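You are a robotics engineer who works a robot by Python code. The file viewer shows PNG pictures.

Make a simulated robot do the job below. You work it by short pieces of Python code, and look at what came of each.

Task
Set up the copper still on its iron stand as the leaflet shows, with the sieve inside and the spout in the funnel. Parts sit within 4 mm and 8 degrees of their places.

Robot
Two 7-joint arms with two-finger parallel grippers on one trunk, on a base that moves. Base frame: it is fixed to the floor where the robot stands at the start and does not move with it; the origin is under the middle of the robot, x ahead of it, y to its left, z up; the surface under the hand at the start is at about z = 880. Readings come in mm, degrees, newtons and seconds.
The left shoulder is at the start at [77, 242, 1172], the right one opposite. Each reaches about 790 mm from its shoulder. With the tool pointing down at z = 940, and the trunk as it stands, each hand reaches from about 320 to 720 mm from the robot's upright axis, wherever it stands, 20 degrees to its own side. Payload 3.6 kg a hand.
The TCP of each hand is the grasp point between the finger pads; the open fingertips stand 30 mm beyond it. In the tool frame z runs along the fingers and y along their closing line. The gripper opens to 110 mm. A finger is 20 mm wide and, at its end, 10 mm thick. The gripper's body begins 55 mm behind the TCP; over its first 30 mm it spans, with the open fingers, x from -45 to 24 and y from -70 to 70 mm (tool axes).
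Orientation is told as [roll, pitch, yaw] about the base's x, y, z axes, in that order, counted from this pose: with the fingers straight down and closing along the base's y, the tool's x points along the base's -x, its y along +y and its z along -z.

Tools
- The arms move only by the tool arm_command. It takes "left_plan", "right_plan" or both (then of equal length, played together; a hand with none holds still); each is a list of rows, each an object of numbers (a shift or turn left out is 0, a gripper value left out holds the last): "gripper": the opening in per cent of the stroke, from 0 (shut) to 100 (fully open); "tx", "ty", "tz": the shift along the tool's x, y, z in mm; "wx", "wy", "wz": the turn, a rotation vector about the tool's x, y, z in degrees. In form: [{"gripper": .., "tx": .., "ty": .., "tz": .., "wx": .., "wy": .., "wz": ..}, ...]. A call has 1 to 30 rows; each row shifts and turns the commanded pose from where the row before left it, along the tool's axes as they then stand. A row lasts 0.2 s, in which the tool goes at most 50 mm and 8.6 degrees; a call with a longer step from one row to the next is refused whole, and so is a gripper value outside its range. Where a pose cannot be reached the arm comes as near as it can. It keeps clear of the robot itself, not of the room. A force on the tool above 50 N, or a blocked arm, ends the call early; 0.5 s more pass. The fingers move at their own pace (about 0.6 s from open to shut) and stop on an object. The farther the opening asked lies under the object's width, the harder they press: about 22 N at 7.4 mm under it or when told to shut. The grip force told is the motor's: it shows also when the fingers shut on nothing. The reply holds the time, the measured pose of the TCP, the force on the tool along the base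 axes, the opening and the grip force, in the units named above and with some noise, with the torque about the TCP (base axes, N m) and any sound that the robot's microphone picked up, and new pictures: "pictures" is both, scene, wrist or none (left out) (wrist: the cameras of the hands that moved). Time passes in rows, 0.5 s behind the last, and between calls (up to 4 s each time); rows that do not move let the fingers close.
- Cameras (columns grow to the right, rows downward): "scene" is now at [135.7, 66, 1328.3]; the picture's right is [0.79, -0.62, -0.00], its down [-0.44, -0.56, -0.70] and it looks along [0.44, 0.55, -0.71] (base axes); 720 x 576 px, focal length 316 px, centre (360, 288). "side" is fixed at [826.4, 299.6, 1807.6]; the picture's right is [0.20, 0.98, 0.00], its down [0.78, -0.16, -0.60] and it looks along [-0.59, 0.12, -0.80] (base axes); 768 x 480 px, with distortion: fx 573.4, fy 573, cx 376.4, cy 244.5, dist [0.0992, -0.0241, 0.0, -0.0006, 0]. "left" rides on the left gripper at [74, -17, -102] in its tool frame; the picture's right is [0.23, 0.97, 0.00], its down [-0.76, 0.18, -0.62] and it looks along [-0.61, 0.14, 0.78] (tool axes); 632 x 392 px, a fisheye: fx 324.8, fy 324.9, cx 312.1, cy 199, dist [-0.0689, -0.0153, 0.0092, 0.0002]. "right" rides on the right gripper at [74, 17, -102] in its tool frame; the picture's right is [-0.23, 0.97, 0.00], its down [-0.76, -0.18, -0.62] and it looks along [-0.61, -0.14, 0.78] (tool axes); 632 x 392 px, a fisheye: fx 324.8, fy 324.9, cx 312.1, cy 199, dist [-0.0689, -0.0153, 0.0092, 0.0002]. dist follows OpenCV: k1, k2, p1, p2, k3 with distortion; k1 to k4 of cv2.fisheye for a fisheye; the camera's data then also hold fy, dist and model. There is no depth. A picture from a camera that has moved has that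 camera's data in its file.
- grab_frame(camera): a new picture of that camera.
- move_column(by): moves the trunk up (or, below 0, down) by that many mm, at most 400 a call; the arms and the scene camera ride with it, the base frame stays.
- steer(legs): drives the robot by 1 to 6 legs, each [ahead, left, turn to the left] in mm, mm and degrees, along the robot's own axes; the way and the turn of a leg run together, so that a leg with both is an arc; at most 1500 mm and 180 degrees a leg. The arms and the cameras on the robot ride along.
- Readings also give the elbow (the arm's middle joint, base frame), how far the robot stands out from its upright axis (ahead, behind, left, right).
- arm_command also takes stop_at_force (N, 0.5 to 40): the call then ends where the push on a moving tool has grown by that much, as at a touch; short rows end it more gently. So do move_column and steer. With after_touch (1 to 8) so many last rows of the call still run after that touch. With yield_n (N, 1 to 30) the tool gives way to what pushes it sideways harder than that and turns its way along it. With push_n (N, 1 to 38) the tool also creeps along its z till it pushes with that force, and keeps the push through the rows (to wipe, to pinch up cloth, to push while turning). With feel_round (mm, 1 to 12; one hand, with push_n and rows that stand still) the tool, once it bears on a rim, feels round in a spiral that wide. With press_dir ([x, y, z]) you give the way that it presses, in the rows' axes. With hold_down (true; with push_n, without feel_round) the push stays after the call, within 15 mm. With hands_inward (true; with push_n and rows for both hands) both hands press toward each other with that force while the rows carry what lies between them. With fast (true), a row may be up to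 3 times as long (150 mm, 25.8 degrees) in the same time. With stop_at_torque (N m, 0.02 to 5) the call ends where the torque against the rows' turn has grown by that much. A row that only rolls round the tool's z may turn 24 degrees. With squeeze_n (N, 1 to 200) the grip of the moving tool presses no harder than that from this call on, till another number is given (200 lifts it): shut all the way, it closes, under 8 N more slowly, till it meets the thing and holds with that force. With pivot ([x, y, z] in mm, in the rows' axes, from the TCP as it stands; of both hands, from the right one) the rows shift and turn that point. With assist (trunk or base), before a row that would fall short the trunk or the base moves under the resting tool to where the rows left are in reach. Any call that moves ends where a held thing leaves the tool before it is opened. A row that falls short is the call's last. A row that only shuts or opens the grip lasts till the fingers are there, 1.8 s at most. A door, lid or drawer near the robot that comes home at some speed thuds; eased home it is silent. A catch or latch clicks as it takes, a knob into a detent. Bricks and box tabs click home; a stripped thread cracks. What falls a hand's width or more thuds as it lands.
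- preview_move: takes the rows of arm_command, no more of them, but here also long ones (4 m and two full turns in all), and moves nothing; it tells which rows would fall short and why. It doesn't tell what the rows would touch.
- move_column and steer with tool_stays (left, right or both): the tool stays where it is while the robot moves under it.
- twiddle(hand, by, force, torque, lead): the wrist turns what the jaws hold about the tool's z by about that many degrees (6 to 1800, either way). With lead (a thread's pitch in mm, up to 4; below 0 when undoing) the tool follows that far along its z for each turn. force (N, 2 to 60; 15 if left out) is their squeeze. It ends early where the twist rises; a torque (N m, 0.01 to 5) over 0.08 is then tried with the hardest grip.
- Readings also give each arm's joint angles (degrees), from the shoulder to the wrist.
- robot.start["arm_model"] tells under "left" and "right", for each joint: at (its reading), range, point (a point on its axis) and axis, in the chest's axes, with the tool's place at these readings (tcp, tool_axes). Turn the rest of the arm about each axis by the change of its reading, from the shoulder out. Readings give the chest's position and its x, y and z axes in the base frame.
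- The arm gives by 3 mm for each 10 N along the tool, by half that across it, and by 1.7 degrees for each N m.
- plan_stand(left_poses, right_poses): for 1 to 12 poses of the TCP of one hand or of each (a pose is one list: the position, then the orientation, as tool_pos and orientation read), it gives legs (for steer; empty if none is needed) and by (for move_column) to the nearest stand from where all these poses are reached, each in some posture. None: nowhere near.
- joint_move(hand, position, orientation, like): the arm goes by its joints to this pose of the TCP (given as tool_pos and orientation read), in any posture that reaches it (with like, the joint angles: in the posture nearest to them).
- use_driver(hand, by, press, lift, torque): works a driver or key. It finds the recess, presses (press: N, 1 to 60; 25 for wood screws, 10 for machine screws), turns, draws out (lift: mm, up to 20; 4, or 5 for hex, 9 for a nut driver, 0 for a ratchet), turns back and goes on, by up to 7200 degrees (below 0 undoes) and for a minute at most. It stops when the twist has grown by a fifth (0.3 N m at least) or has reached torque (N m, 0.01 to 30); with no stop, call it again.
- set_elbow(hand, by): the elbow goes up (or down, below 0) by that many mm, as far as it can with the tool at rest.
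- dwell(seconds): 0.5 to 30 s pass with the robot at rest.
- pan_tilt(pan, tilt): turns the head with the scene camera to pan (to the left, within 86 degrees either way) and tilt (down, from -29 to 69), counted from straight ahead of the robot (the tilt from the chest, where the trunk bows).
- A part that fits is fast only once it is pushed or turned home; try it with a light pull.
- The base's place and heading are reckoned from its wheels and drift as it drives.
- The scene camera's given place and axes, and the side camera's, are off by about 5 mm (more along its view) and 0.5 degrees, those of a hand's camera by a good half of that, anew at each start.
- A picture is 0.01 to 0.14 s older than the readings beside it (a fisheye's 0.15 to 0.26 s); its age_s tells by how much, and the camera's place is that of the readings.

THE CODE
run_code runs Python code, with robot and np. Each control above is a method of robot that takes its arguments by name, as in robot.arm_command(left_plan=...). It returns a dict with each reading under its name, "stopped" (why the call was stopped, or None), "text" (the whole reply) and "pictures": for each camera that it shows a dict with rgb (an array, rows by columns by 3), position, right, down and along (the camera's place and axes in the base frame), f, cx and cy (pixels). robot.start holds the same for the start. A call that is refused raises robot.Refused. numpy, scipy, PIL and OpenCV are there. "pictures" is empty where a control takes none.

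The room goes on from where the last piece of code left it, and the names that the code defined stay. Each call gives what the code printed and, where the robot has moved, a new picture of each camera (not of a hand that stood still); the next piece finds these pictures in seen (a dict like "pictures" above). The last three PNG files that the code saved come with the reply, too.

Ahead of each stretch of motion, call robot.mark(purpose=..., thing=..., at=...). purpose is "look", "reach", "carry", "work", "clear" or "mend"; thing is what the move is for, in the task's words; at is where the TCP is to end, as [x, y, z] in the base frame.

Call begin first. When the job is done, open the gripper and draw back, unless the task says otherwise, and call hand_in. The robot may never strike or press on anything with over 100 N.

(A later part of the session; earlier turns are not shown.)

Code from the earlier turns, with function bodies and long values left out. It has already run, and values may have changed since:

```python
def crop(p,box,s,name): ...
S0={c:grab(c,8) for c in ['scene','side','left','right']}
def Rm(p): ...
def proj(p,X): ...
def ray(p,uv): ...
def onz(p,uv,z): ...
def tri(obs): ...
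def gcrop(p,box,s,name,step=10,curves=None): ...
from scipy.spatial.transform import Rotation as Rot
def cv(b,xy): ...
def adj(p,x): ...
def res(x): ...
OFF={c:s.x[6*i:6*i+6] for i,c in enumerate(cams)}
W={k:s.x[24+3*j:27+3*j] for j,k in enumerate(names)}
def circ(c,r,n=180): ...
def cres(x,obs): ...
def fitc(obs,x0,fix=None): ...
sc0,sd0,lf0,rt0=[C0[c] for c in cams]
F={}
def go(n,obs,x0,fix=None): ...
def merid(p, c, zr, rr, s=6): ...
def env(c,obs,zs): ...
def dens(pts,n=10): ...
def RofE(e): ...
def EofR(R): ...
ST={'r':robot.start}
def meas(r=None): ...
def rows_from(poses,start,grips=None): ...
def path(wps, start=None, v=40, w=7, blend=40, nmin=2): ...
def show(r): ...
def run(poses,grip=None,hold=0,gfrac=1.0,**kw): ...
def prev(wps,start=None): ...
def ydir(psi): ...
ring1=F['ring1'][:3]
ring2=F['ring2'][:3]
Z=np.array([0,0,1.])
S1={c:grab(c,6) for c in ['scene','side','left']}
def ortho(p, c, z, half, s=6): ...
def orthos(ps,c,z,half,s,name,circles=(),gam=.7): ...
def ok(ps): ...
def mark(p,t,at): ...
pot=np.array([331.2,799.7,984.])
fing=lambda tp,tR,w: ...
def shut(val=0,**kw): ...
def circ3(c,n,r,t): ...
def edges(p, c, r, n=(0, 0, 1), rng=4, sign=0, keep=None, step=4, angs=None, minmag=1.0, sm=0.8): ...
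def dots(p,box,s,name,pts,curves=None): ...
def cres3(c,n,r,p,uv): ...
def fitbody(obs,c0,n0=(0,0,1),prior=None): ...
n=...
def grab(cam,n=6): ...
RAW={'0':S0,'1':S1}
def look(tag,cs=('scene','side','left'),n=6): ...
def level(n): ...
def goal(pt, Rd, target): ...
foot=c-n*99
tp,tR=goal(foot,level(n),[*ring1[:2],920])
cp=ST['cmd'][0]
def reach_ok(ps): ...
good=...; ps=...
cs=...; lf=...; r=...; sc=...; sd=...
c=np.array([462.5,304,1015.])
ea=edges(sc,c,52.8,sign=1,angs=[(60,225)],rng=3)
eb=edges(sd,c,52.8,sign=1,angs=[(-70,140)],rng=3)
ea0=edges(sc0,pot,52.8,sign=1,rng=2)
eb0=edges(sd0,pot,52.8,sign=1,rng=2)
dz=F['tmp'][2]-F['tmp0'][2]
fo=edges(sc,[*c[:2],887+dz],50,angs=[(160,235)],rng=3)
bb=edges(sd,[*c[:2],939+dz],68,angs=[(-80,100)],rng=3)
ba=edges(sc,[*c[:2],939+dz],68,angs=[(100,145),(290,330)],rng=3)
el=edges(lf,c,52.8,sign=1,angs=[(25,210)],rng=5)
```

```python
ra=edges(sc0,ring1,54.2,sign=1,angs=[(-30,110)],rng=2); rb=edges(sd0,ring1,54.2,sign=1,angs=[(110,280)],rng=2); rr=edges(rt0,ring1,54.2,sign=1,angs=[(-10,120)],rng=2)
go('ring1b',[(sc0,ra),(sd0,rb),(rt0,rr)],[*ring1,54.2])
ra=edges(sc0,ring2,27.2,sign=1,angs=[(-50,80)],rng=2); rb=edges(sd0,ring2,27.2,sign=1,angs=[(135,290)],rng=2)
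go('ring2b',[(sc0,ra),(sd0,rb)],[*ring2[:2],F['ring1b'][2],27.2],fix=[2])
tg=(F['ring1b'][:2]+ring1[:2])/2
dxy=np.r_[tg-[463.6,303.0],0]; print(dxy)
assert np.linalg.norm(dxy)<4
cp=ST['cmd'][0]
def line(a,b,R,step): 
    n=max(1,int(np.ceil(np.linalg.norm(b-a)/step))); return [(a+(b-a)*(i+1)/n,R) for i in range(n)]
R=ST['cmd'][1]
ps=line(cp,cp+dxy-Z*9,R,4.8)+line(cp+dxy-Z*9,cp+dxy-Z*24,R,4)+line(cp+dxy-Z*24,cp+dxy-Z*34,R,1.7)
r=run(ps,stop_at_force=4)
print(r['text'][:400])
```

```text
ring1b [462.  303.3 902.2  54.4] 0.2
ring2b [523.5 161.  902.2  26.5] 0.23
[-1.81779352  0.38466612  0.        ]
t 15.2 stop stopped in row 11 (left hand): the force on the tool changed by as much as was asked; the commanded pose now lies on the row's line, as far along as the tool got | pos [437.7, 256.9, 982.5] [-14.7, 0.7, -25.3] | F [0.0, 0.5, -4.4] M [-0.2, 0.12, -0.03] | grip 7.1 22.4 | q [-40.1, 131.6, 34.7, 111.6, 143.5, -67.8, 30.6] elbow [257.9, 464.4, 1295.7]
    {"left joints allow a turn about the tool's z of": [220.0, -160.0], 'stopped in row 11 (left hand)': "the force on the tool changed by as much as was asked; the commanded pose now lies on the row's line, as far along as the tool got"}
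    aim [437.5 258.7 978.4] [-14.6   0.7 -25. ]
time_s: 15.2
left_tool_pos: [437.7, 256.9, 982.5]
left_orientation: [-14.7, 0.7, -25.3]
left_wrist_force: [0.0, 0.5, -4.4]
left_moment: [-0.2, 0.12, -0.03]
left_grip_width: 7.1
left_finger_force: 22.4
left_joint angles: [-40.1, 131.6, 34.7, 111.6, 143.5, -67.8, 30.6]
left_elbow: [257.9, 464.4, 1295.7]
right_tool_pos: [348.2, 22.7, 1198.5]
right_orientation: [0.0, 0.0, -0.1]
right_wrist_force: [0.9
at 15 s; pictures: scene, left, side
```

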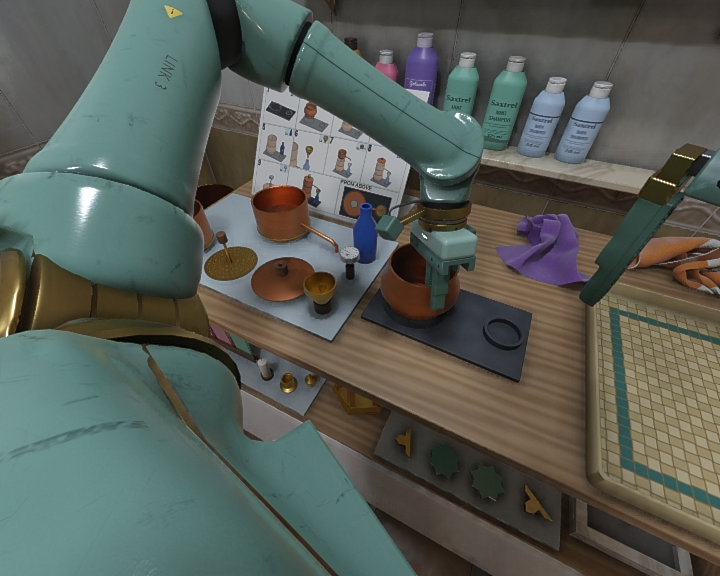

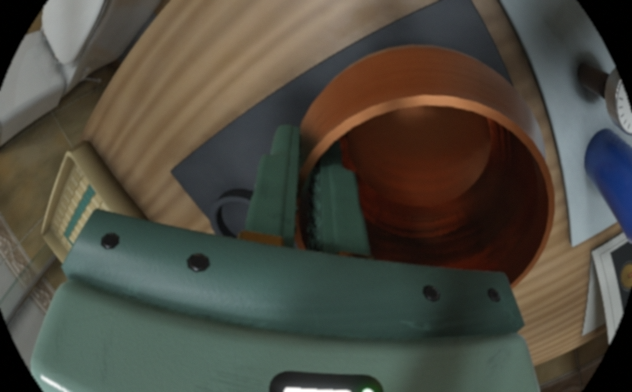

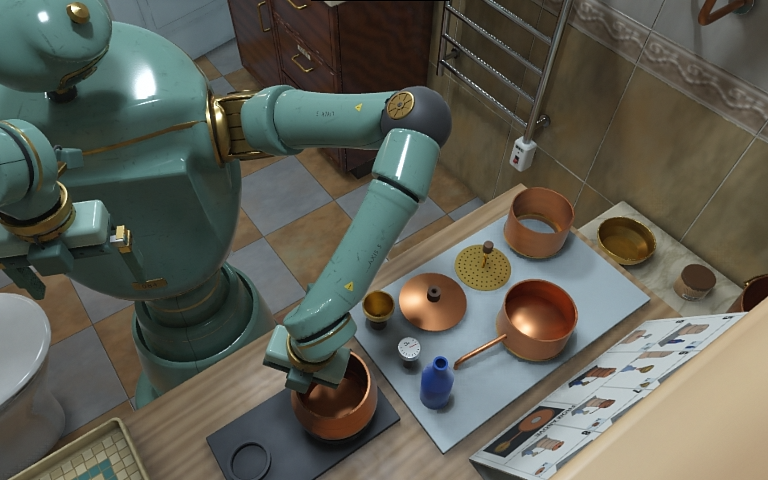

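```python
cp=meas()[0]+np.array([0.3,1.2,2.0]); ST['cmd']=(cp,R)   # commanded pose lies above the loaded hand
mark('clear','copper pot of the still',cp-R[:,2]*60)
r=run([(cp-Z*1.5,R),(cp-Z*2,R),(cp-Z*2,R)],grip=[None,26,26])
col=np.array([191.8,740.2,974.]); e=[0,0,0]; g=col-ydir(0)*55.7-Z*8
cp=ST['cmd'][0]
ps=path([(cp-R[:,2]*95,R),([300,480,1085],[-4,0,-10]),(g+np.array([0,-15,95]),e),(g+Z*62,e)],v=44,blend=45); print(len(ps))
ok(ps)
if r['left_grip_width']>20:
    mark('reach','copper column of the still',g)
    r=run(ps,grip=[None]*5+[34])
    sc,sd,lf=look('colpre')
    orthos([lf],col,974,75,7,'a.png',[(col,57.5),(col,54)])
    orthos([sc,sd],ring1,988,75,5,'b.png',[(ring1,56.3),(ring1,52.8)])
```

```text
t 16.1 stop None | pos [436.6, 258.9, 980.4] [-14.7, 0.7, -25.3] | F [0.3, 0.1, -0.7] M [-0.04, 0.0, -0.01] | grip 25.8 0.0 | q [-40.3, 131.5, 34.6, 111.5, 143.3, -67.7, 30.4] elbow [260.6, 463.8, 1296.0]
    {"left joints allow a turn about the tool's z of": [220.0, -160.0]}
    aim [438.  258.1 982.5] [-14.6   0.7 -25. ]
16
t 19.9 stop None | pos [189.7, 683.4, 1025.7] [-0.1, -0.1, -0.2] | F [0.5, -0.6, -0.5] M [-0.02, 0.05, 0.01] | grip 34.0 0.0 | q [71.6, 122.6, -73.3, 92.1, 134.9, -99.5, 1.0] elbow [-47.5, 520.9, 1244.4]
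    {"left joints allow a turn about the tool's z of": [210.0, -200.0]}
    aim [ 191.8  684.5 1028. ] [0. 0. 0.]
at 20 s; pictures: scene, left, side, a.png, b.png
```

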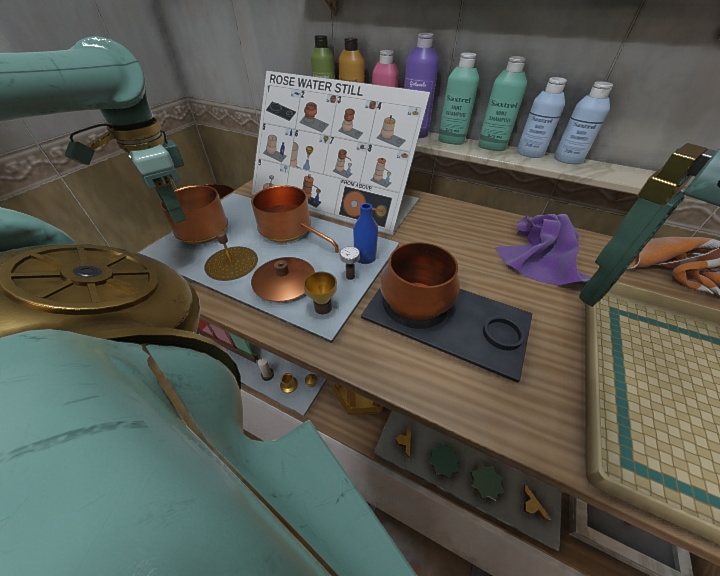

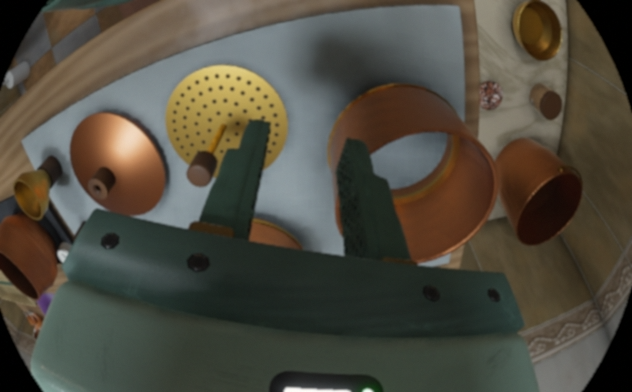

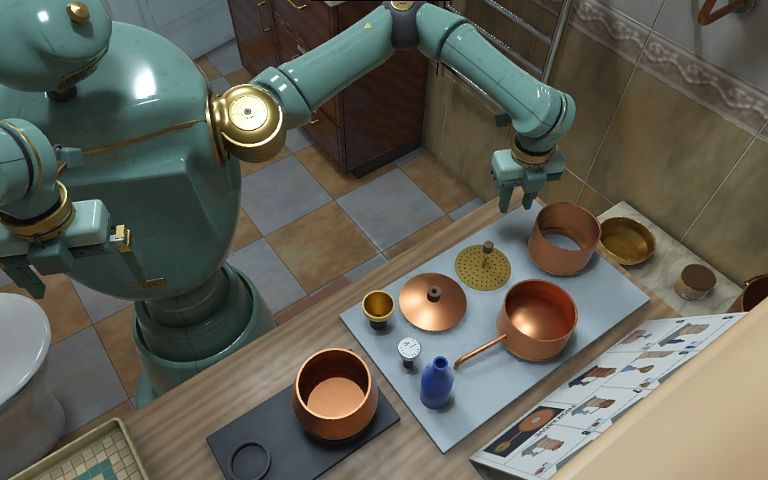

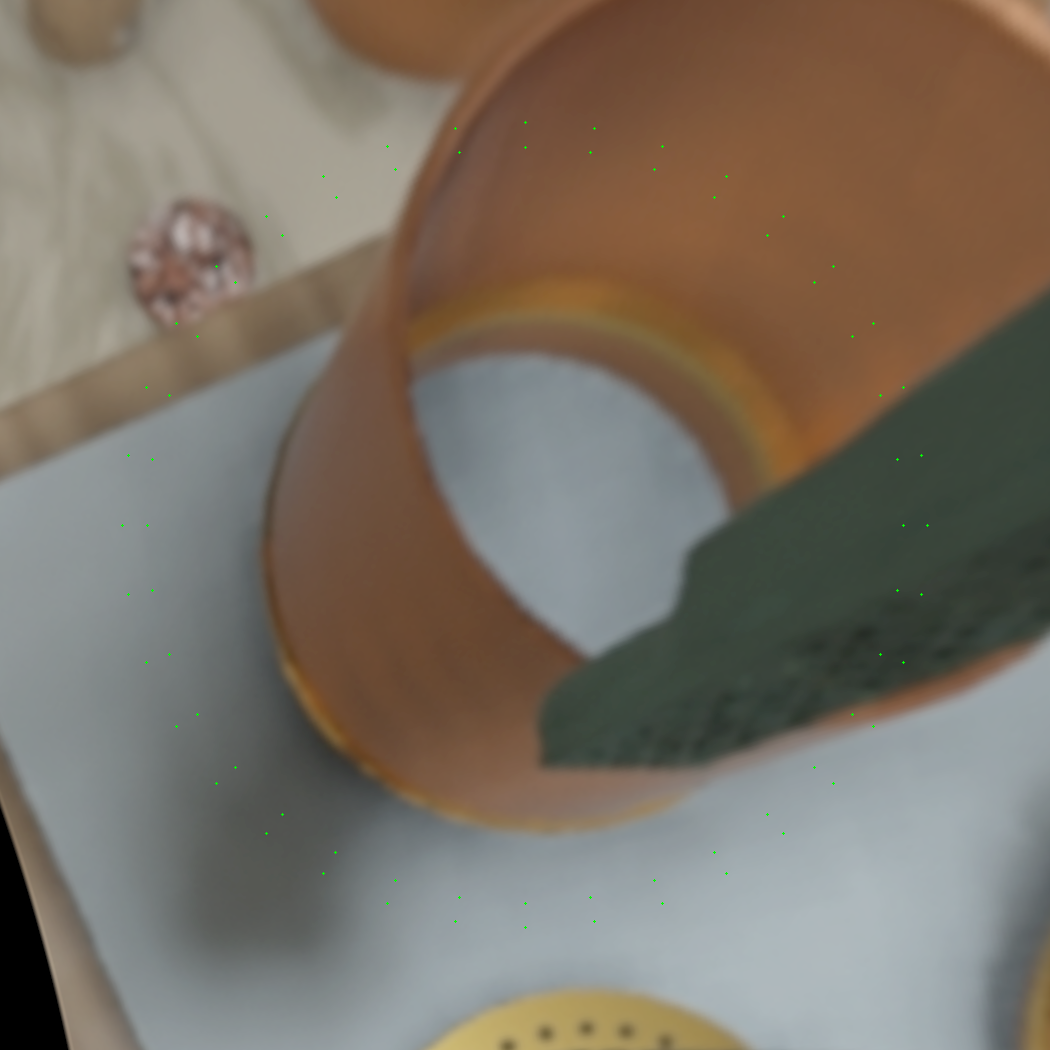

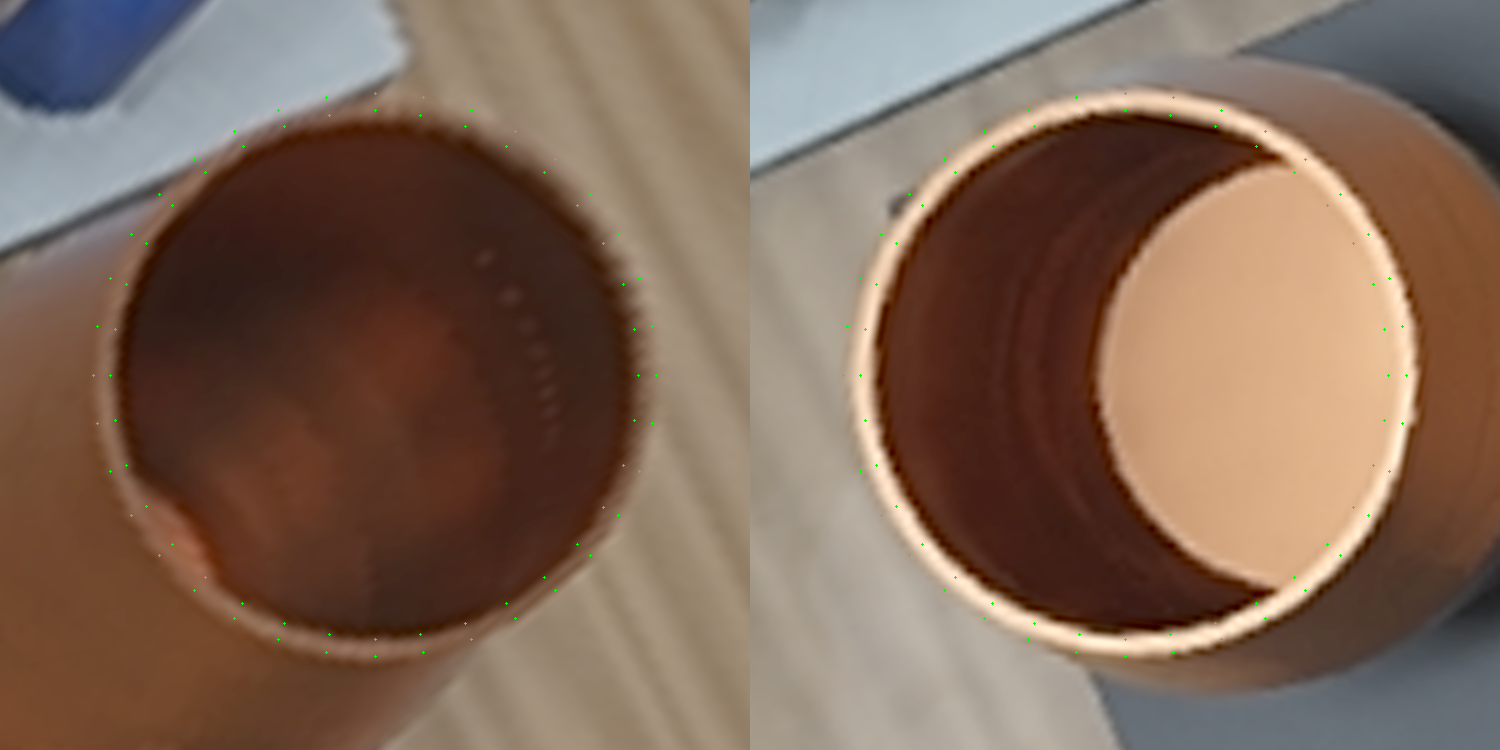

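```python
print(r['text'])
ST['cmd']=meas()
c=np.array([231,769,974.])
for it in range(3):
    ea=edges(sc,c,57.5,angs=[(-20,130)],rng=3); eb=edges(sd,c,57.5,angs=[(90,270)],rng=3); el=edges(lf,c,57.5,angs=[(-5,50),(110,160)],rng=4)
    go('col2',[(sc,ea),(sd,eb),(lf,el)],[*c,57.5],fix=[2]); c=F['col2'][:3]
cs=[circ(F[k],F[k][3]) for k in ['col2','head','lid','sieve','funnel','dial','mouth','ring2']]
gcrop(sd,(195,175,660,480),3,'a.png',0,cs)
dots(lf,(0,0,632,392),2.4,'b.png',[el],cs)
orthos([sc,sd,lf],c,974,70,4,'c.png',[(c,57.5),(c,54)])
```

```text
time_s: 19.9
left_tool_pos: [189.7, 683.4, 1025.7]
left_orientation: [-0.1, -0.1, -0.2]
left_wrist_force: [0.5, -0.6, -0.5]
left_moment: [-0.02, 0.05, 0.01]
left_grip_width: 34.0
left_finger_force: 0.0
left_joint angles: [71.6, 122.6, -73.3, 92.1, 134.9, -99.5, 1.0]
left_elbow: [-47.5, 520.9, 1244.4]
right_tool_pos: [346.8, 23.6, 1200.2]
right_orientation: [0.0, 0.0, -0.1]
right_wrist_force: [0.3, -0.3, 0.1]
right_moment: [0.0, -0.03, 0.0]
right_grip_width: 110.3
right_finger_force: 0.0
right_joint angles: [133.9, 9.4, -85.4, 98.5, -92.8, 115.6, -126.6]
right_elbow: [329.7, -263.1, 1350.7]
left joints allow a turn about the tool's z of: [210.0, -200.0]
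trunk travel left (down, up): [-287.0, 476.0]
robot x, y, heading: [-1.2, 0.3, -0.2]
stands out: [415.0, 278.0, 741.0, 316.0]
chest position: [57.2, 0.5, 1173.9]
chest axes: [[0.9872, 0.0, -0.1594], [0.0, 1.0, -0.0003], [0.1594, 0.0003, 0.9872]]
head pan, tilt: [51.8, 45.2]
col2 [231.7 767.8 974.   56. ] 1.76
col2 [231.4 767.9 974.   55.8] 1.84
col2 [231.8 767.7 974.   56.1] 1.79
at 20 s; pictures: a.png, b.png, c.png
```

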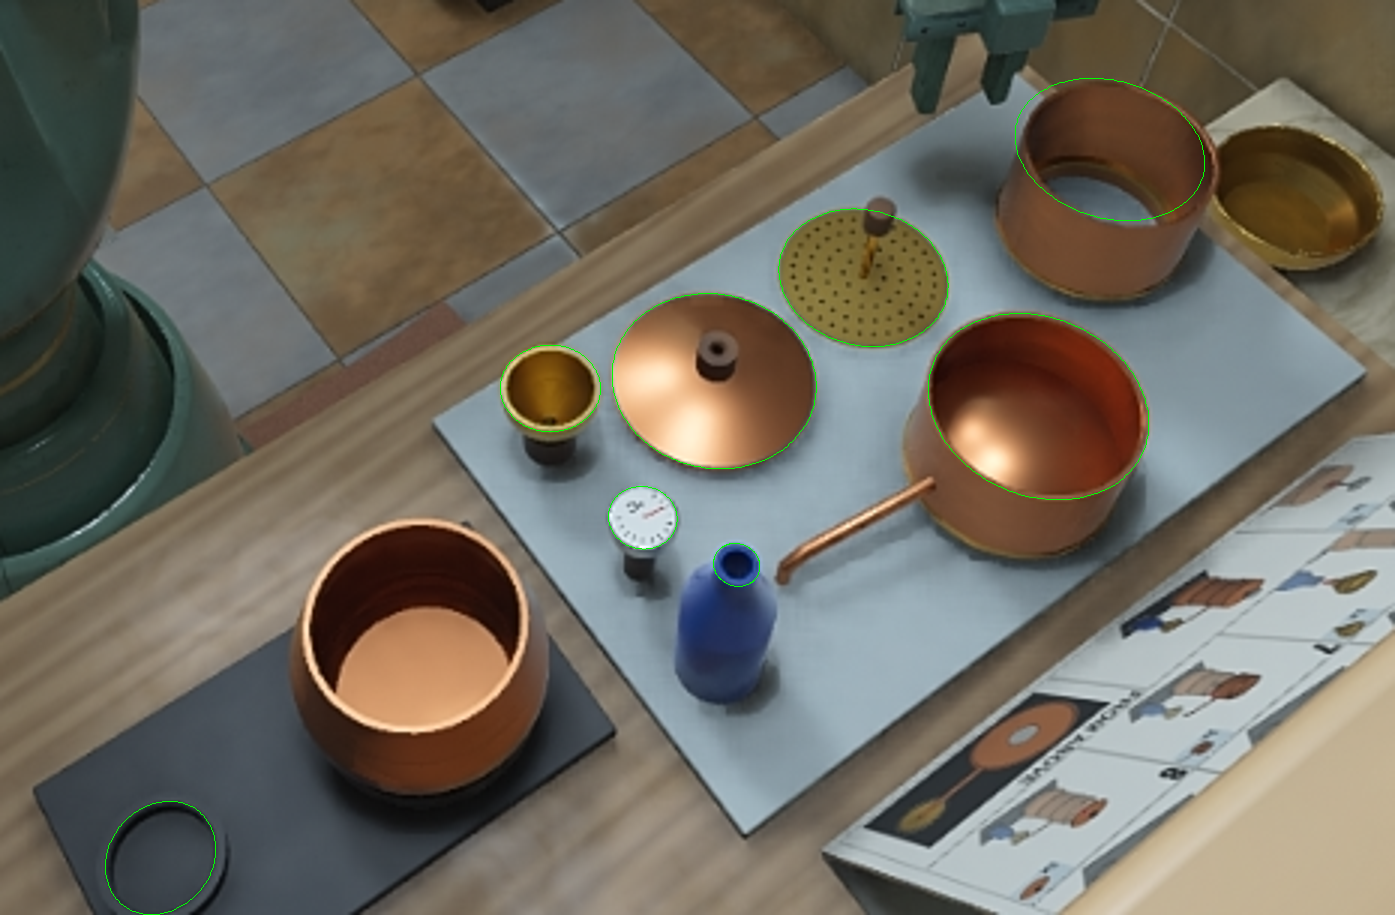

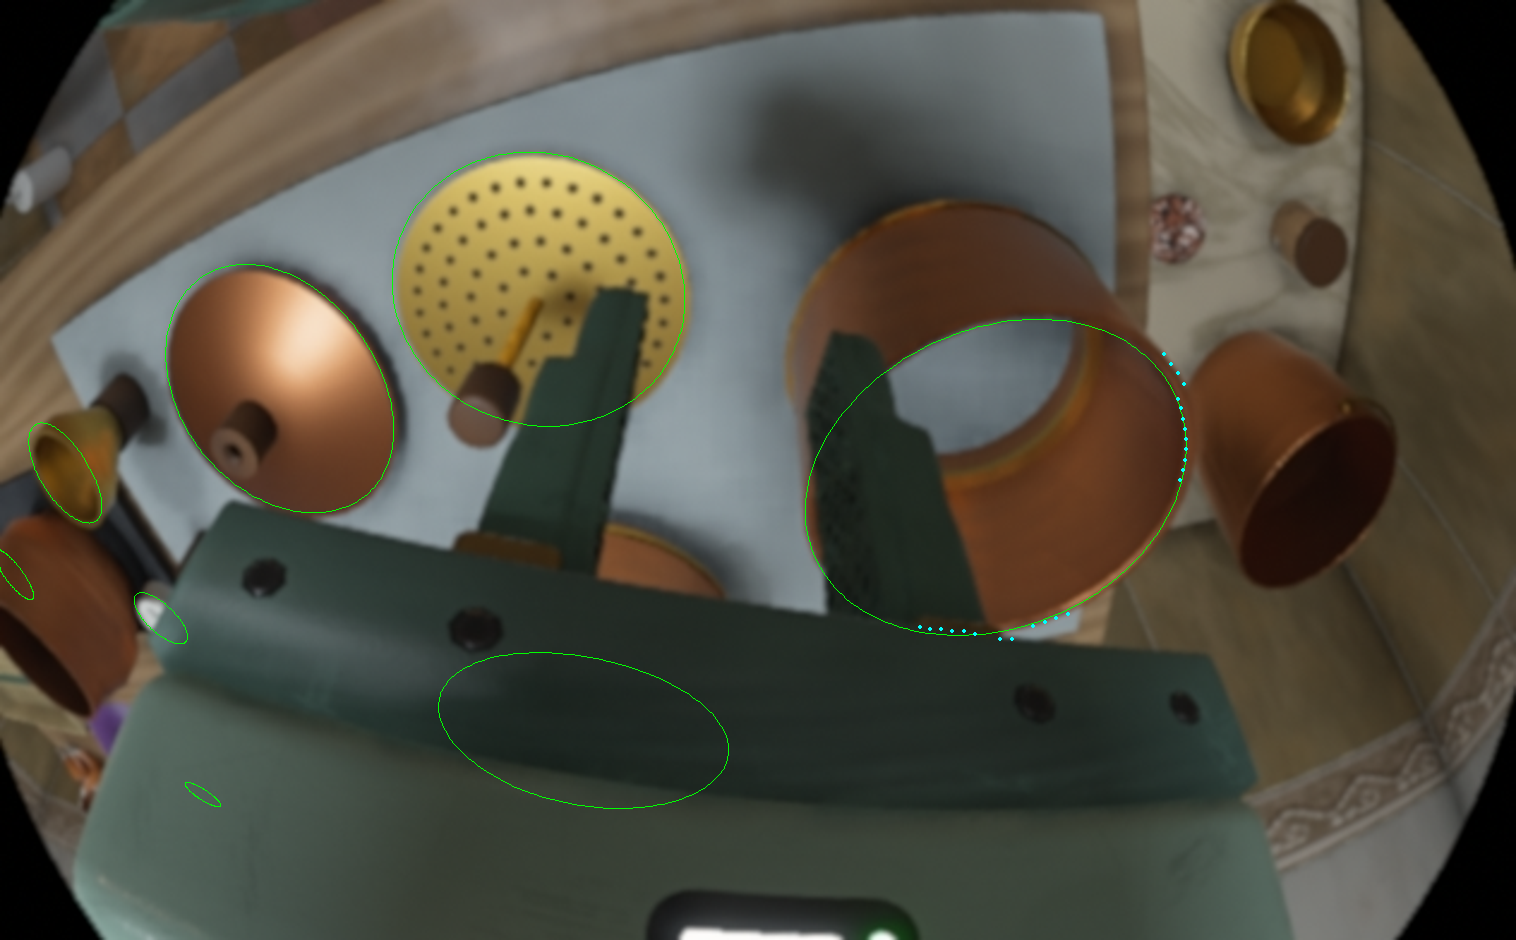

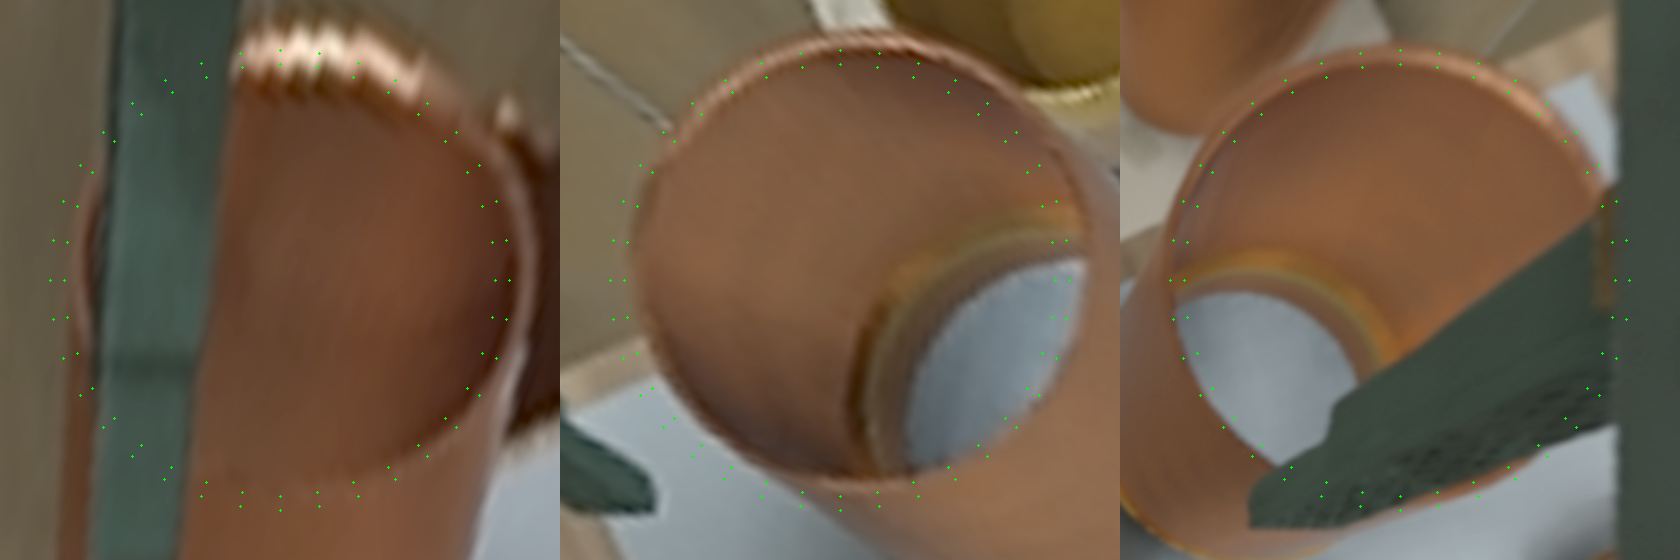

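```python
r=robot.dwell(seconds=1.0); ST['r']=r; show(r)
sc,sd,lf=look('colpre2')
orthos([sc,sd,lf],c+[10,8,0],974,85,3.3,'c.png',[(c,57.5)])
```

```text
t 21.2 stop None | pos [190.0, 683.8, 1025.2] [0.0, -0.1, -0.2] | F [-0.5, -0.9, 0.3] M [0.01, -0.04, 0.0] | grip 34.0 0.0 | q [71.7, 122.6, -73.3, 92.1, 134.8, -99.3, 1.0] elbow [-43.6, 520.8, 1244.4]
    {'left_mean force': [-0.05, 0.13, -0.1], 'right_mean force': [0.06, -0.07, 0.05]}
at 21 s; pictures: scene, side, c.png
```

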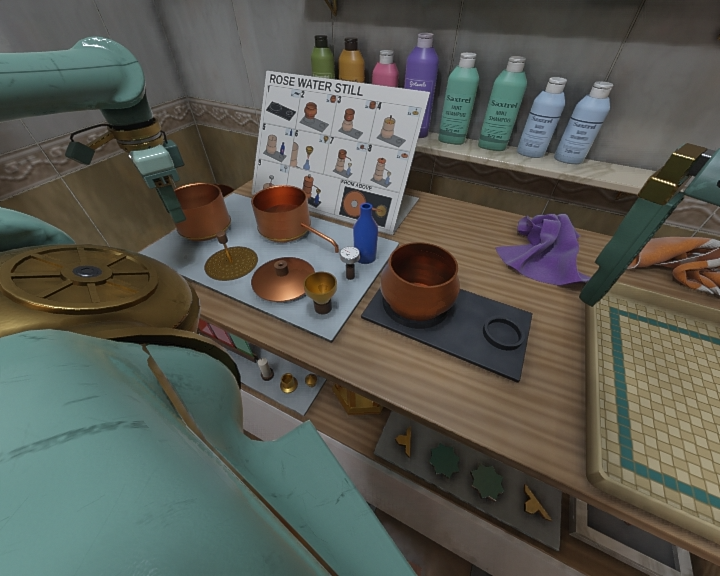

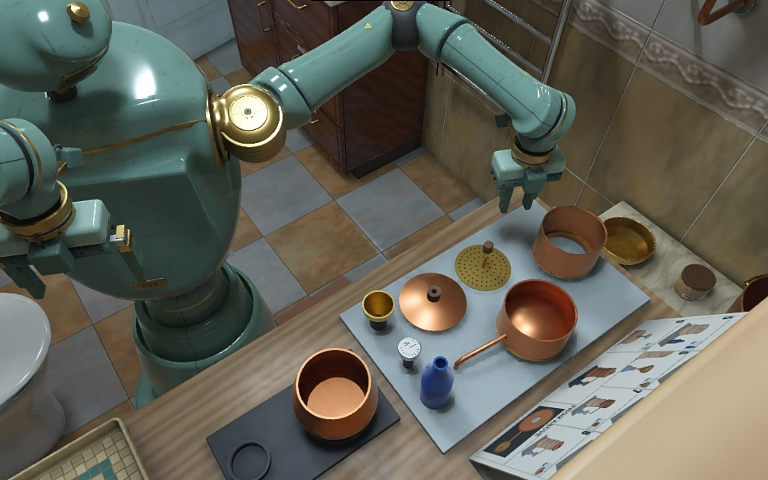

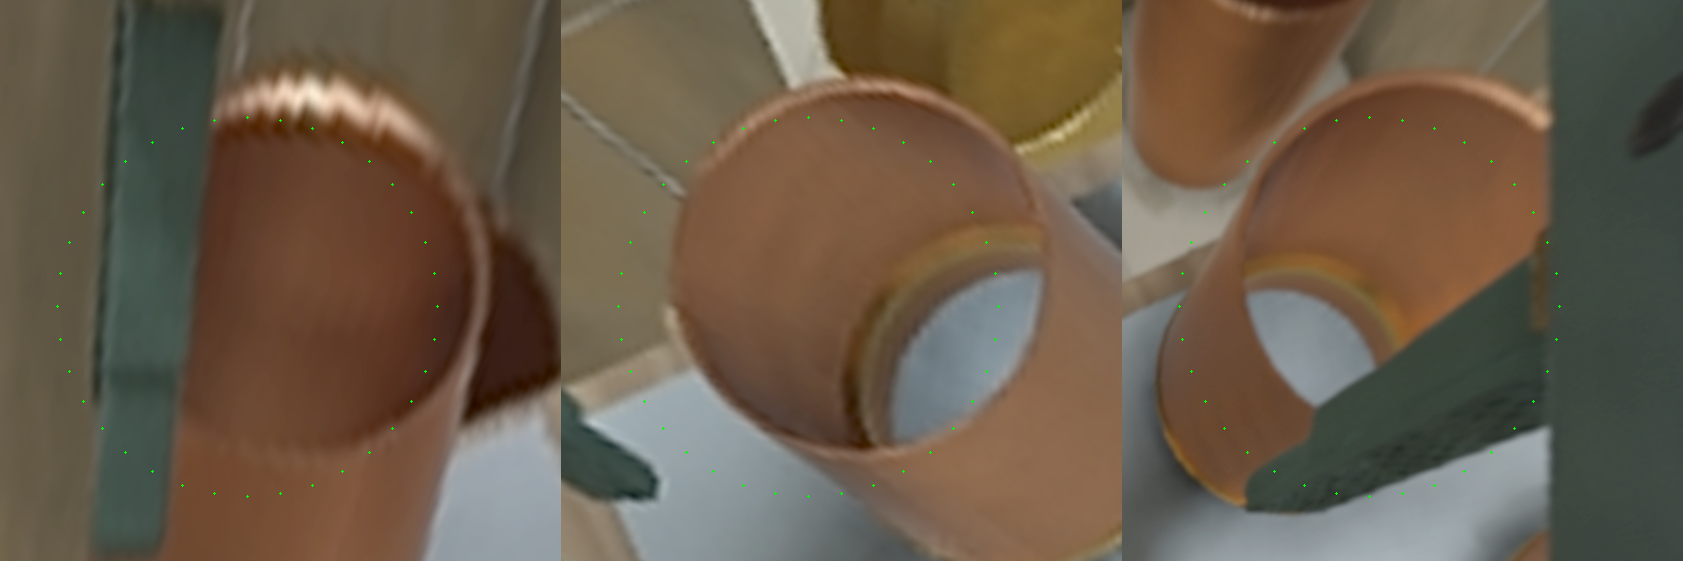

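```python
c=np.array([247.5,780,974.])
eb=edges(sd,c,57.5,angs=[(90,250)],rng=1.5); ea=edges(sc,c,57.5,angs=[(-10,110)],rng=1.5,sign=-1)
go('col2',[(sc,ea),(sd,eb)],[*c,57.5],fix=[2]); col=F['col2'][:3].copy()
assert np.linalg.norm(col-c)<3
ST['cmd']=meas()
e=[0,0,0]; g=col-ydir(0)*55.5-Z*8
ps=path([(g+Z*52,e)],v=25); ok(ps)
mark('reach','copper column of the still',g)
r=run(ps)
sc,sd,lf=look('colpre3')
orthos([lf],col,974,75,7,'a.png',[(col,57.5),(col,54)])
orthos([sc,sd],col,974,75,5,'b.png',[(col,57.5),(col,54)])
```

```text
col2 [247.9 779.8 974.   57.8] 0.27
t 22.7 stop None | pos [249.8, 724.5, 1017.3] [-0.1, 0.0, -0.2] | F [-0.4, 0.9, -0.4] M [0.0, -0.02, -0.04] | grip 34.0 0.1 | q [67.0, 108.4, -65.7, 74.1, 134.1, -104.5, 0.1] elbow [22.1, 545.2, 1221.3]
    {"left joints allow a turn about the tool's z of": [180.0, -200.0]}
    aim [ 247.9  724.3 1018. ] [ 0.  0. -0.]
at 23 s; pictures: scene, left, side, a.png, b.png
```

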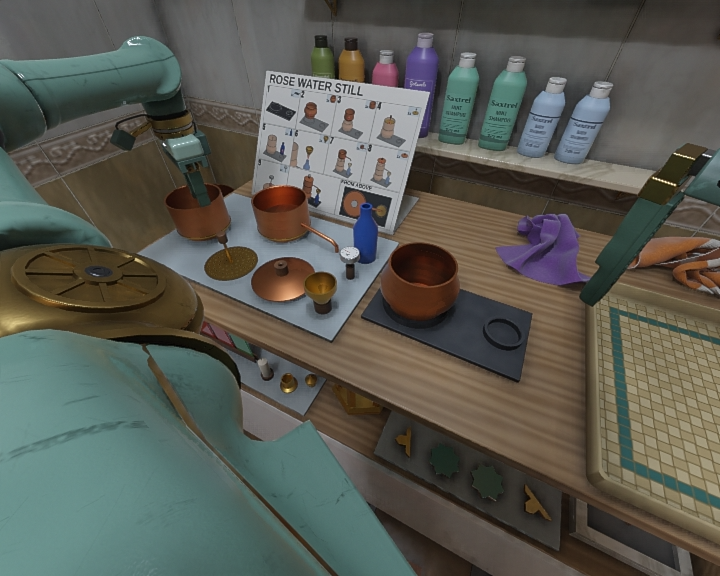

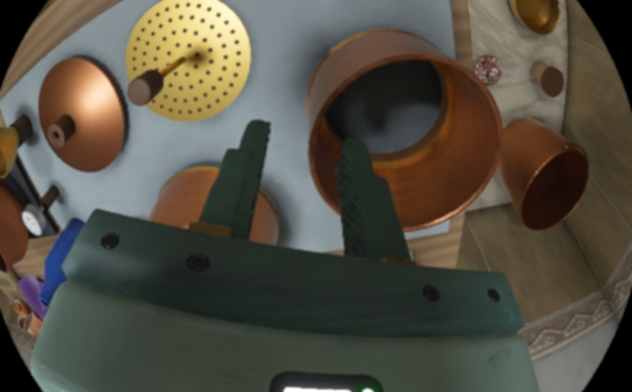

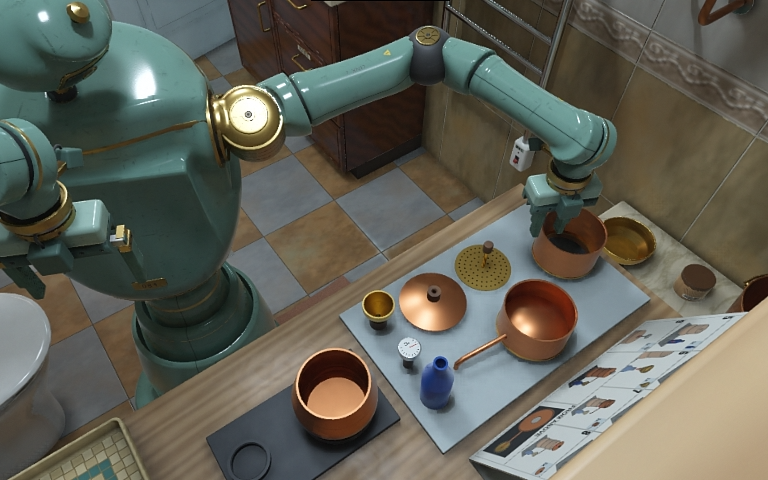

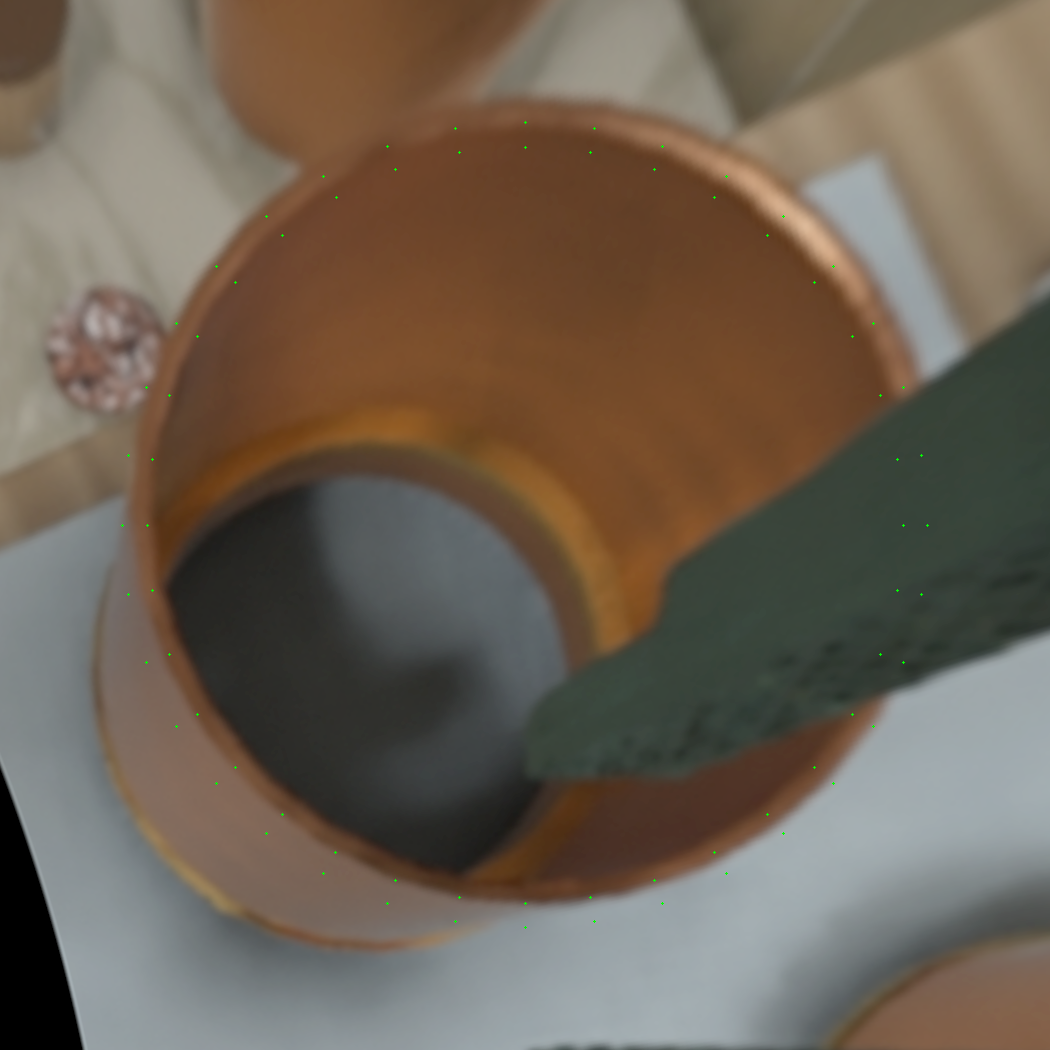

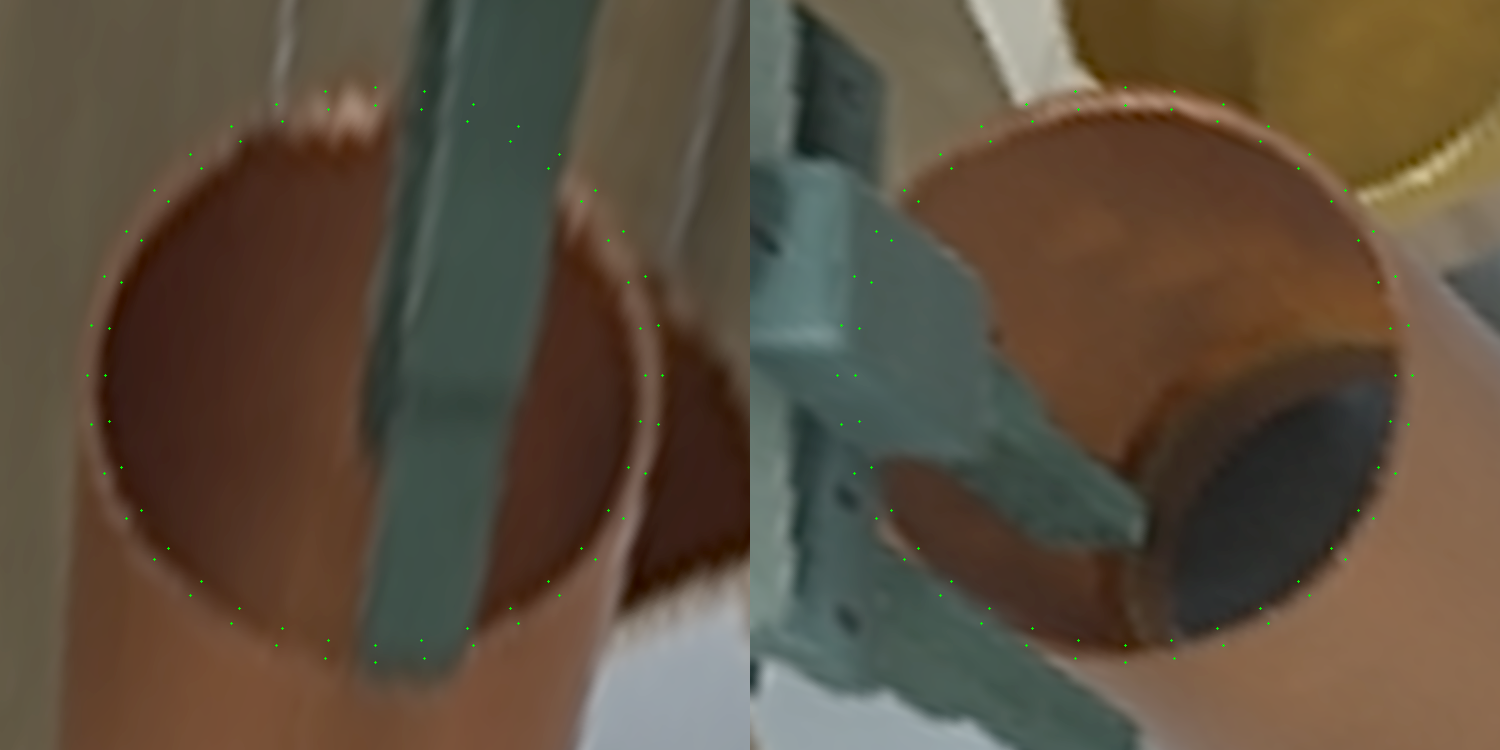

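```python
cp,R=ST['cmd']; g=cp+np.array([-0.6,3.1,-51.5])
ps=path([(g,R)],v=22); ok(ps); r=run(ps,grip=[34,34,30,24,18])
Pcol=look('colgrip',('left',))[0]; colT=meas()
r=shut(0)
# pot rim by the standing cameras
c=np.array([463,304,987.])
sc_,sd_=[adj(RAW['colpre2'][k],OFF[k]) for k in ('scene','side')]
ea=edges(sc_,c,52.5,sign=1,angs=[(160,330)],rng=1.5); eb=edges(sd_,c,52.5,sign=1,angs=[(65,295)],rng=1.5)
go('potrim',[(sc_,ea),(sd_,eb)],[*c,52.5]); prim=F['potrim'][:3].copy()
gcrop(look('colshut',('left',))[0],(0,0,632,392),2,'a.png',0)
```

```text
t 24.0 stop None | pos [249.9, 728.6, 967.3] [-0.2, 0.1, 0.2] | F [0.0, 0.1, -0.1] M [-0.02, -0.01, -0.02] | grip 18.2 0.1 | q [67.1, 106.6, -74.3, 73.1, 131.2, -93.6, -5.5] elbow [31.3, 547.3, 1209.9]
    {"left joints allow a turn about the tool's z of": [170.0, -200.0]}
    aim [247.3 727.4 966.5] [ 0.  0. -0.]
t 24.6 stop None | pos [248.9, 729.9, 967.2] [-0.1, 0.1, 0.2] | F [-0.7, -0.7, -0.4] M [0.09, -0.03, 0.05] | grip 3.6 22.0 | q [67.1, 106.7, -74.4, 73.2, 131.1, -93.5, -5.5] elbow [24.7, 551.1, 1210.6]
    {'left_mean force': [-0.37, -0.6, 0.4], 'right_mean force': [0.06, 0.27, 0.13], "left joints allow a turn about the tool's z of": [170.0, -200.0]}
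potrim [463.2 303.8 987.   52.7] 0.22
at 25 s; pictures: scene, left, side, a.png
```

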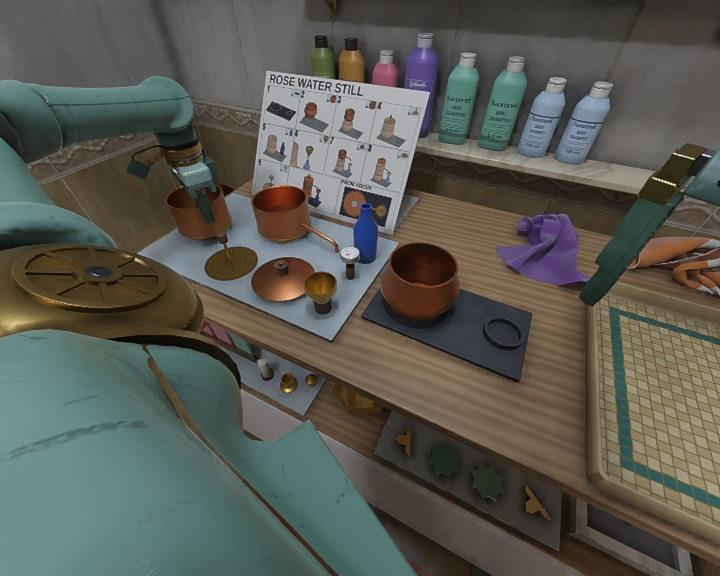

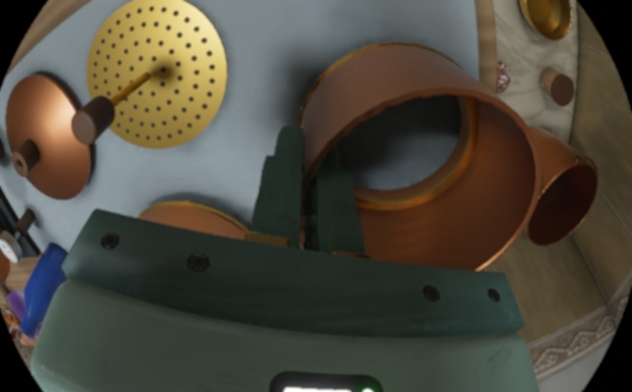

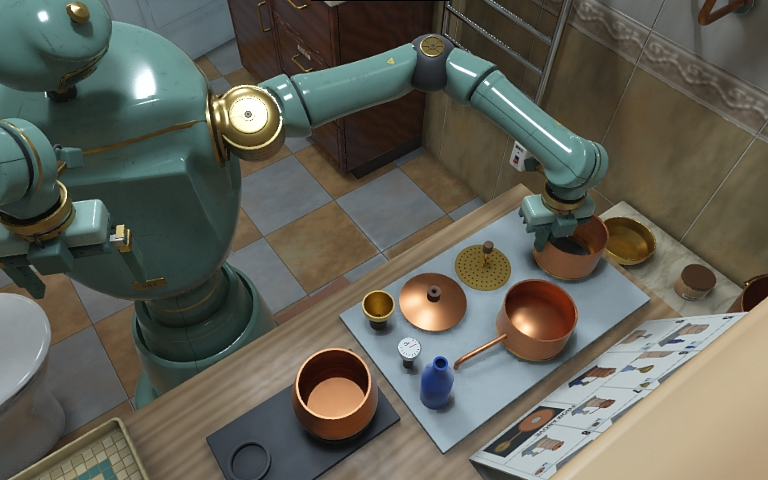

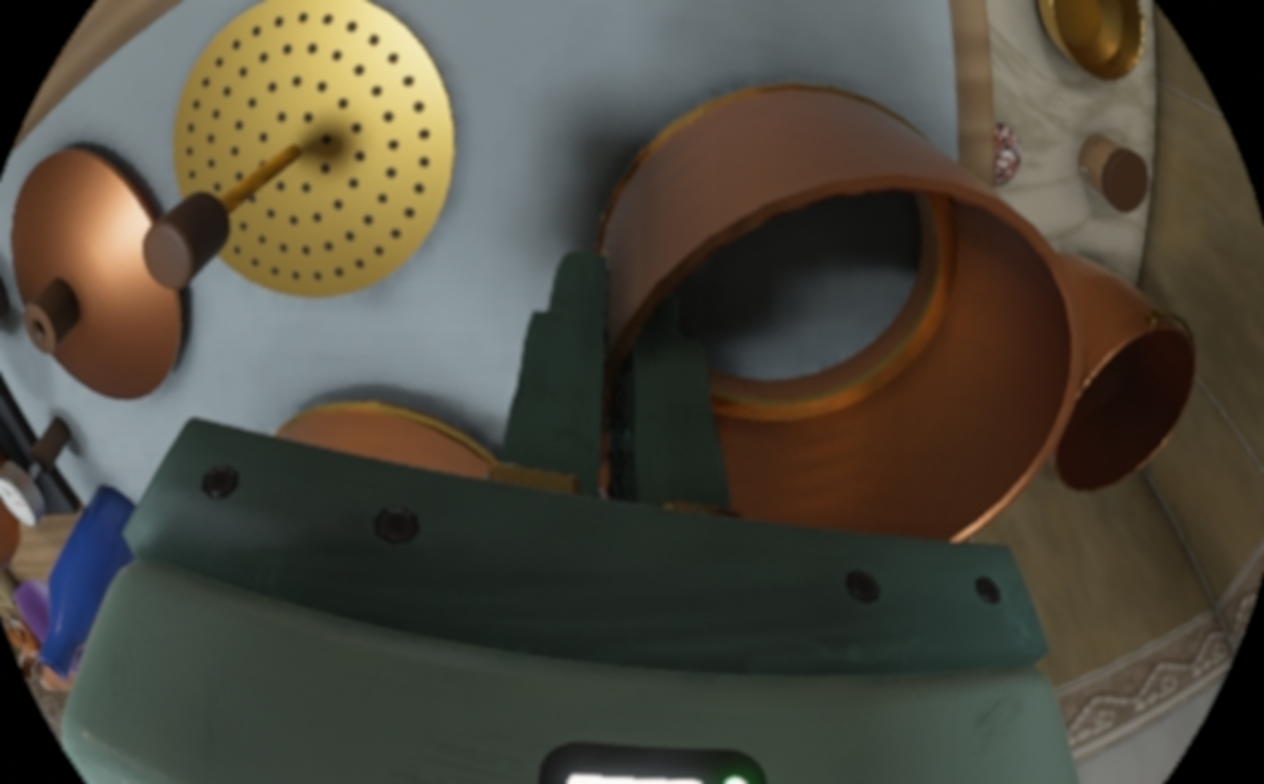

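```python
cp,R=ST['cmd']
t=np.array([prim[0],prim[1]-55.5,987+80+16])
ps=path([(cp+Z*125,R),([t[0]-10,t[1]+20,1122],R),(t,R)],v=42,blend=50)
for q,Q in ps: print((q+[0,55.5,-80]).round(),end=' ')
ok(ps); mark('carry','copper column of the still',t-Z*24); r=run(ps)
sc,sd,lf=look('colhover')
tp=meas()[0]; cc=tp+[0,55.5,7]
cs=[circ(cc,57.5),circ(cc-Z*77,57.5),circ(prim,52.7)]
gcrop(sc,(370,170,490,300),8,'a.png',0,cs); gcrop(sd,(275,300,400,450),8,'b.png',0,cs); gcrop(lf,(200,0,600,300),3.5,'c.png',0,cs)
```

```text
[247. 783. 900.] [247. 783. 928.] [247. 783. 969.] [ 255.  766. 1005.] [ 271.  730. 1015.] [ 288.  692. 1018.] [ 305.  655. 1020.] [ 322.  617. 1023.] [ 339.  579. 1025.] [ 356.  542. 1028.] [ 372.  504. 1030.] [ 389.  466. 1033.] [ 406.  429. 1035.] [ 423.  391. 1038.] [ 440.  353. 1039.] [ 454.  322. 1032.] [ 461.  309. 1013.] [ 463.  304. 1003.] t 28.6 stop None | pos [464.5, 249.1, 1083.8] [-0.3, 0.2, 0.1] | F [-0.5, -0.6, -2.1] M [-0.17, 0.02, -0.05] | grip 3.6 22.0 | q [-33.7, 136.1, 46.9, 108.2, 145.9, -89.4, 74.1] elbow [257.2, 444.7, 1334.8]
    {"left joints allow a turn about the tool's z of": [270.0, -110.0]}
    aim [ 463.2  248.3 1083. ] [ 0.  0. -0.]
at 29 s; pictures: scene, left, side, a.png, b.png, c.png
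```

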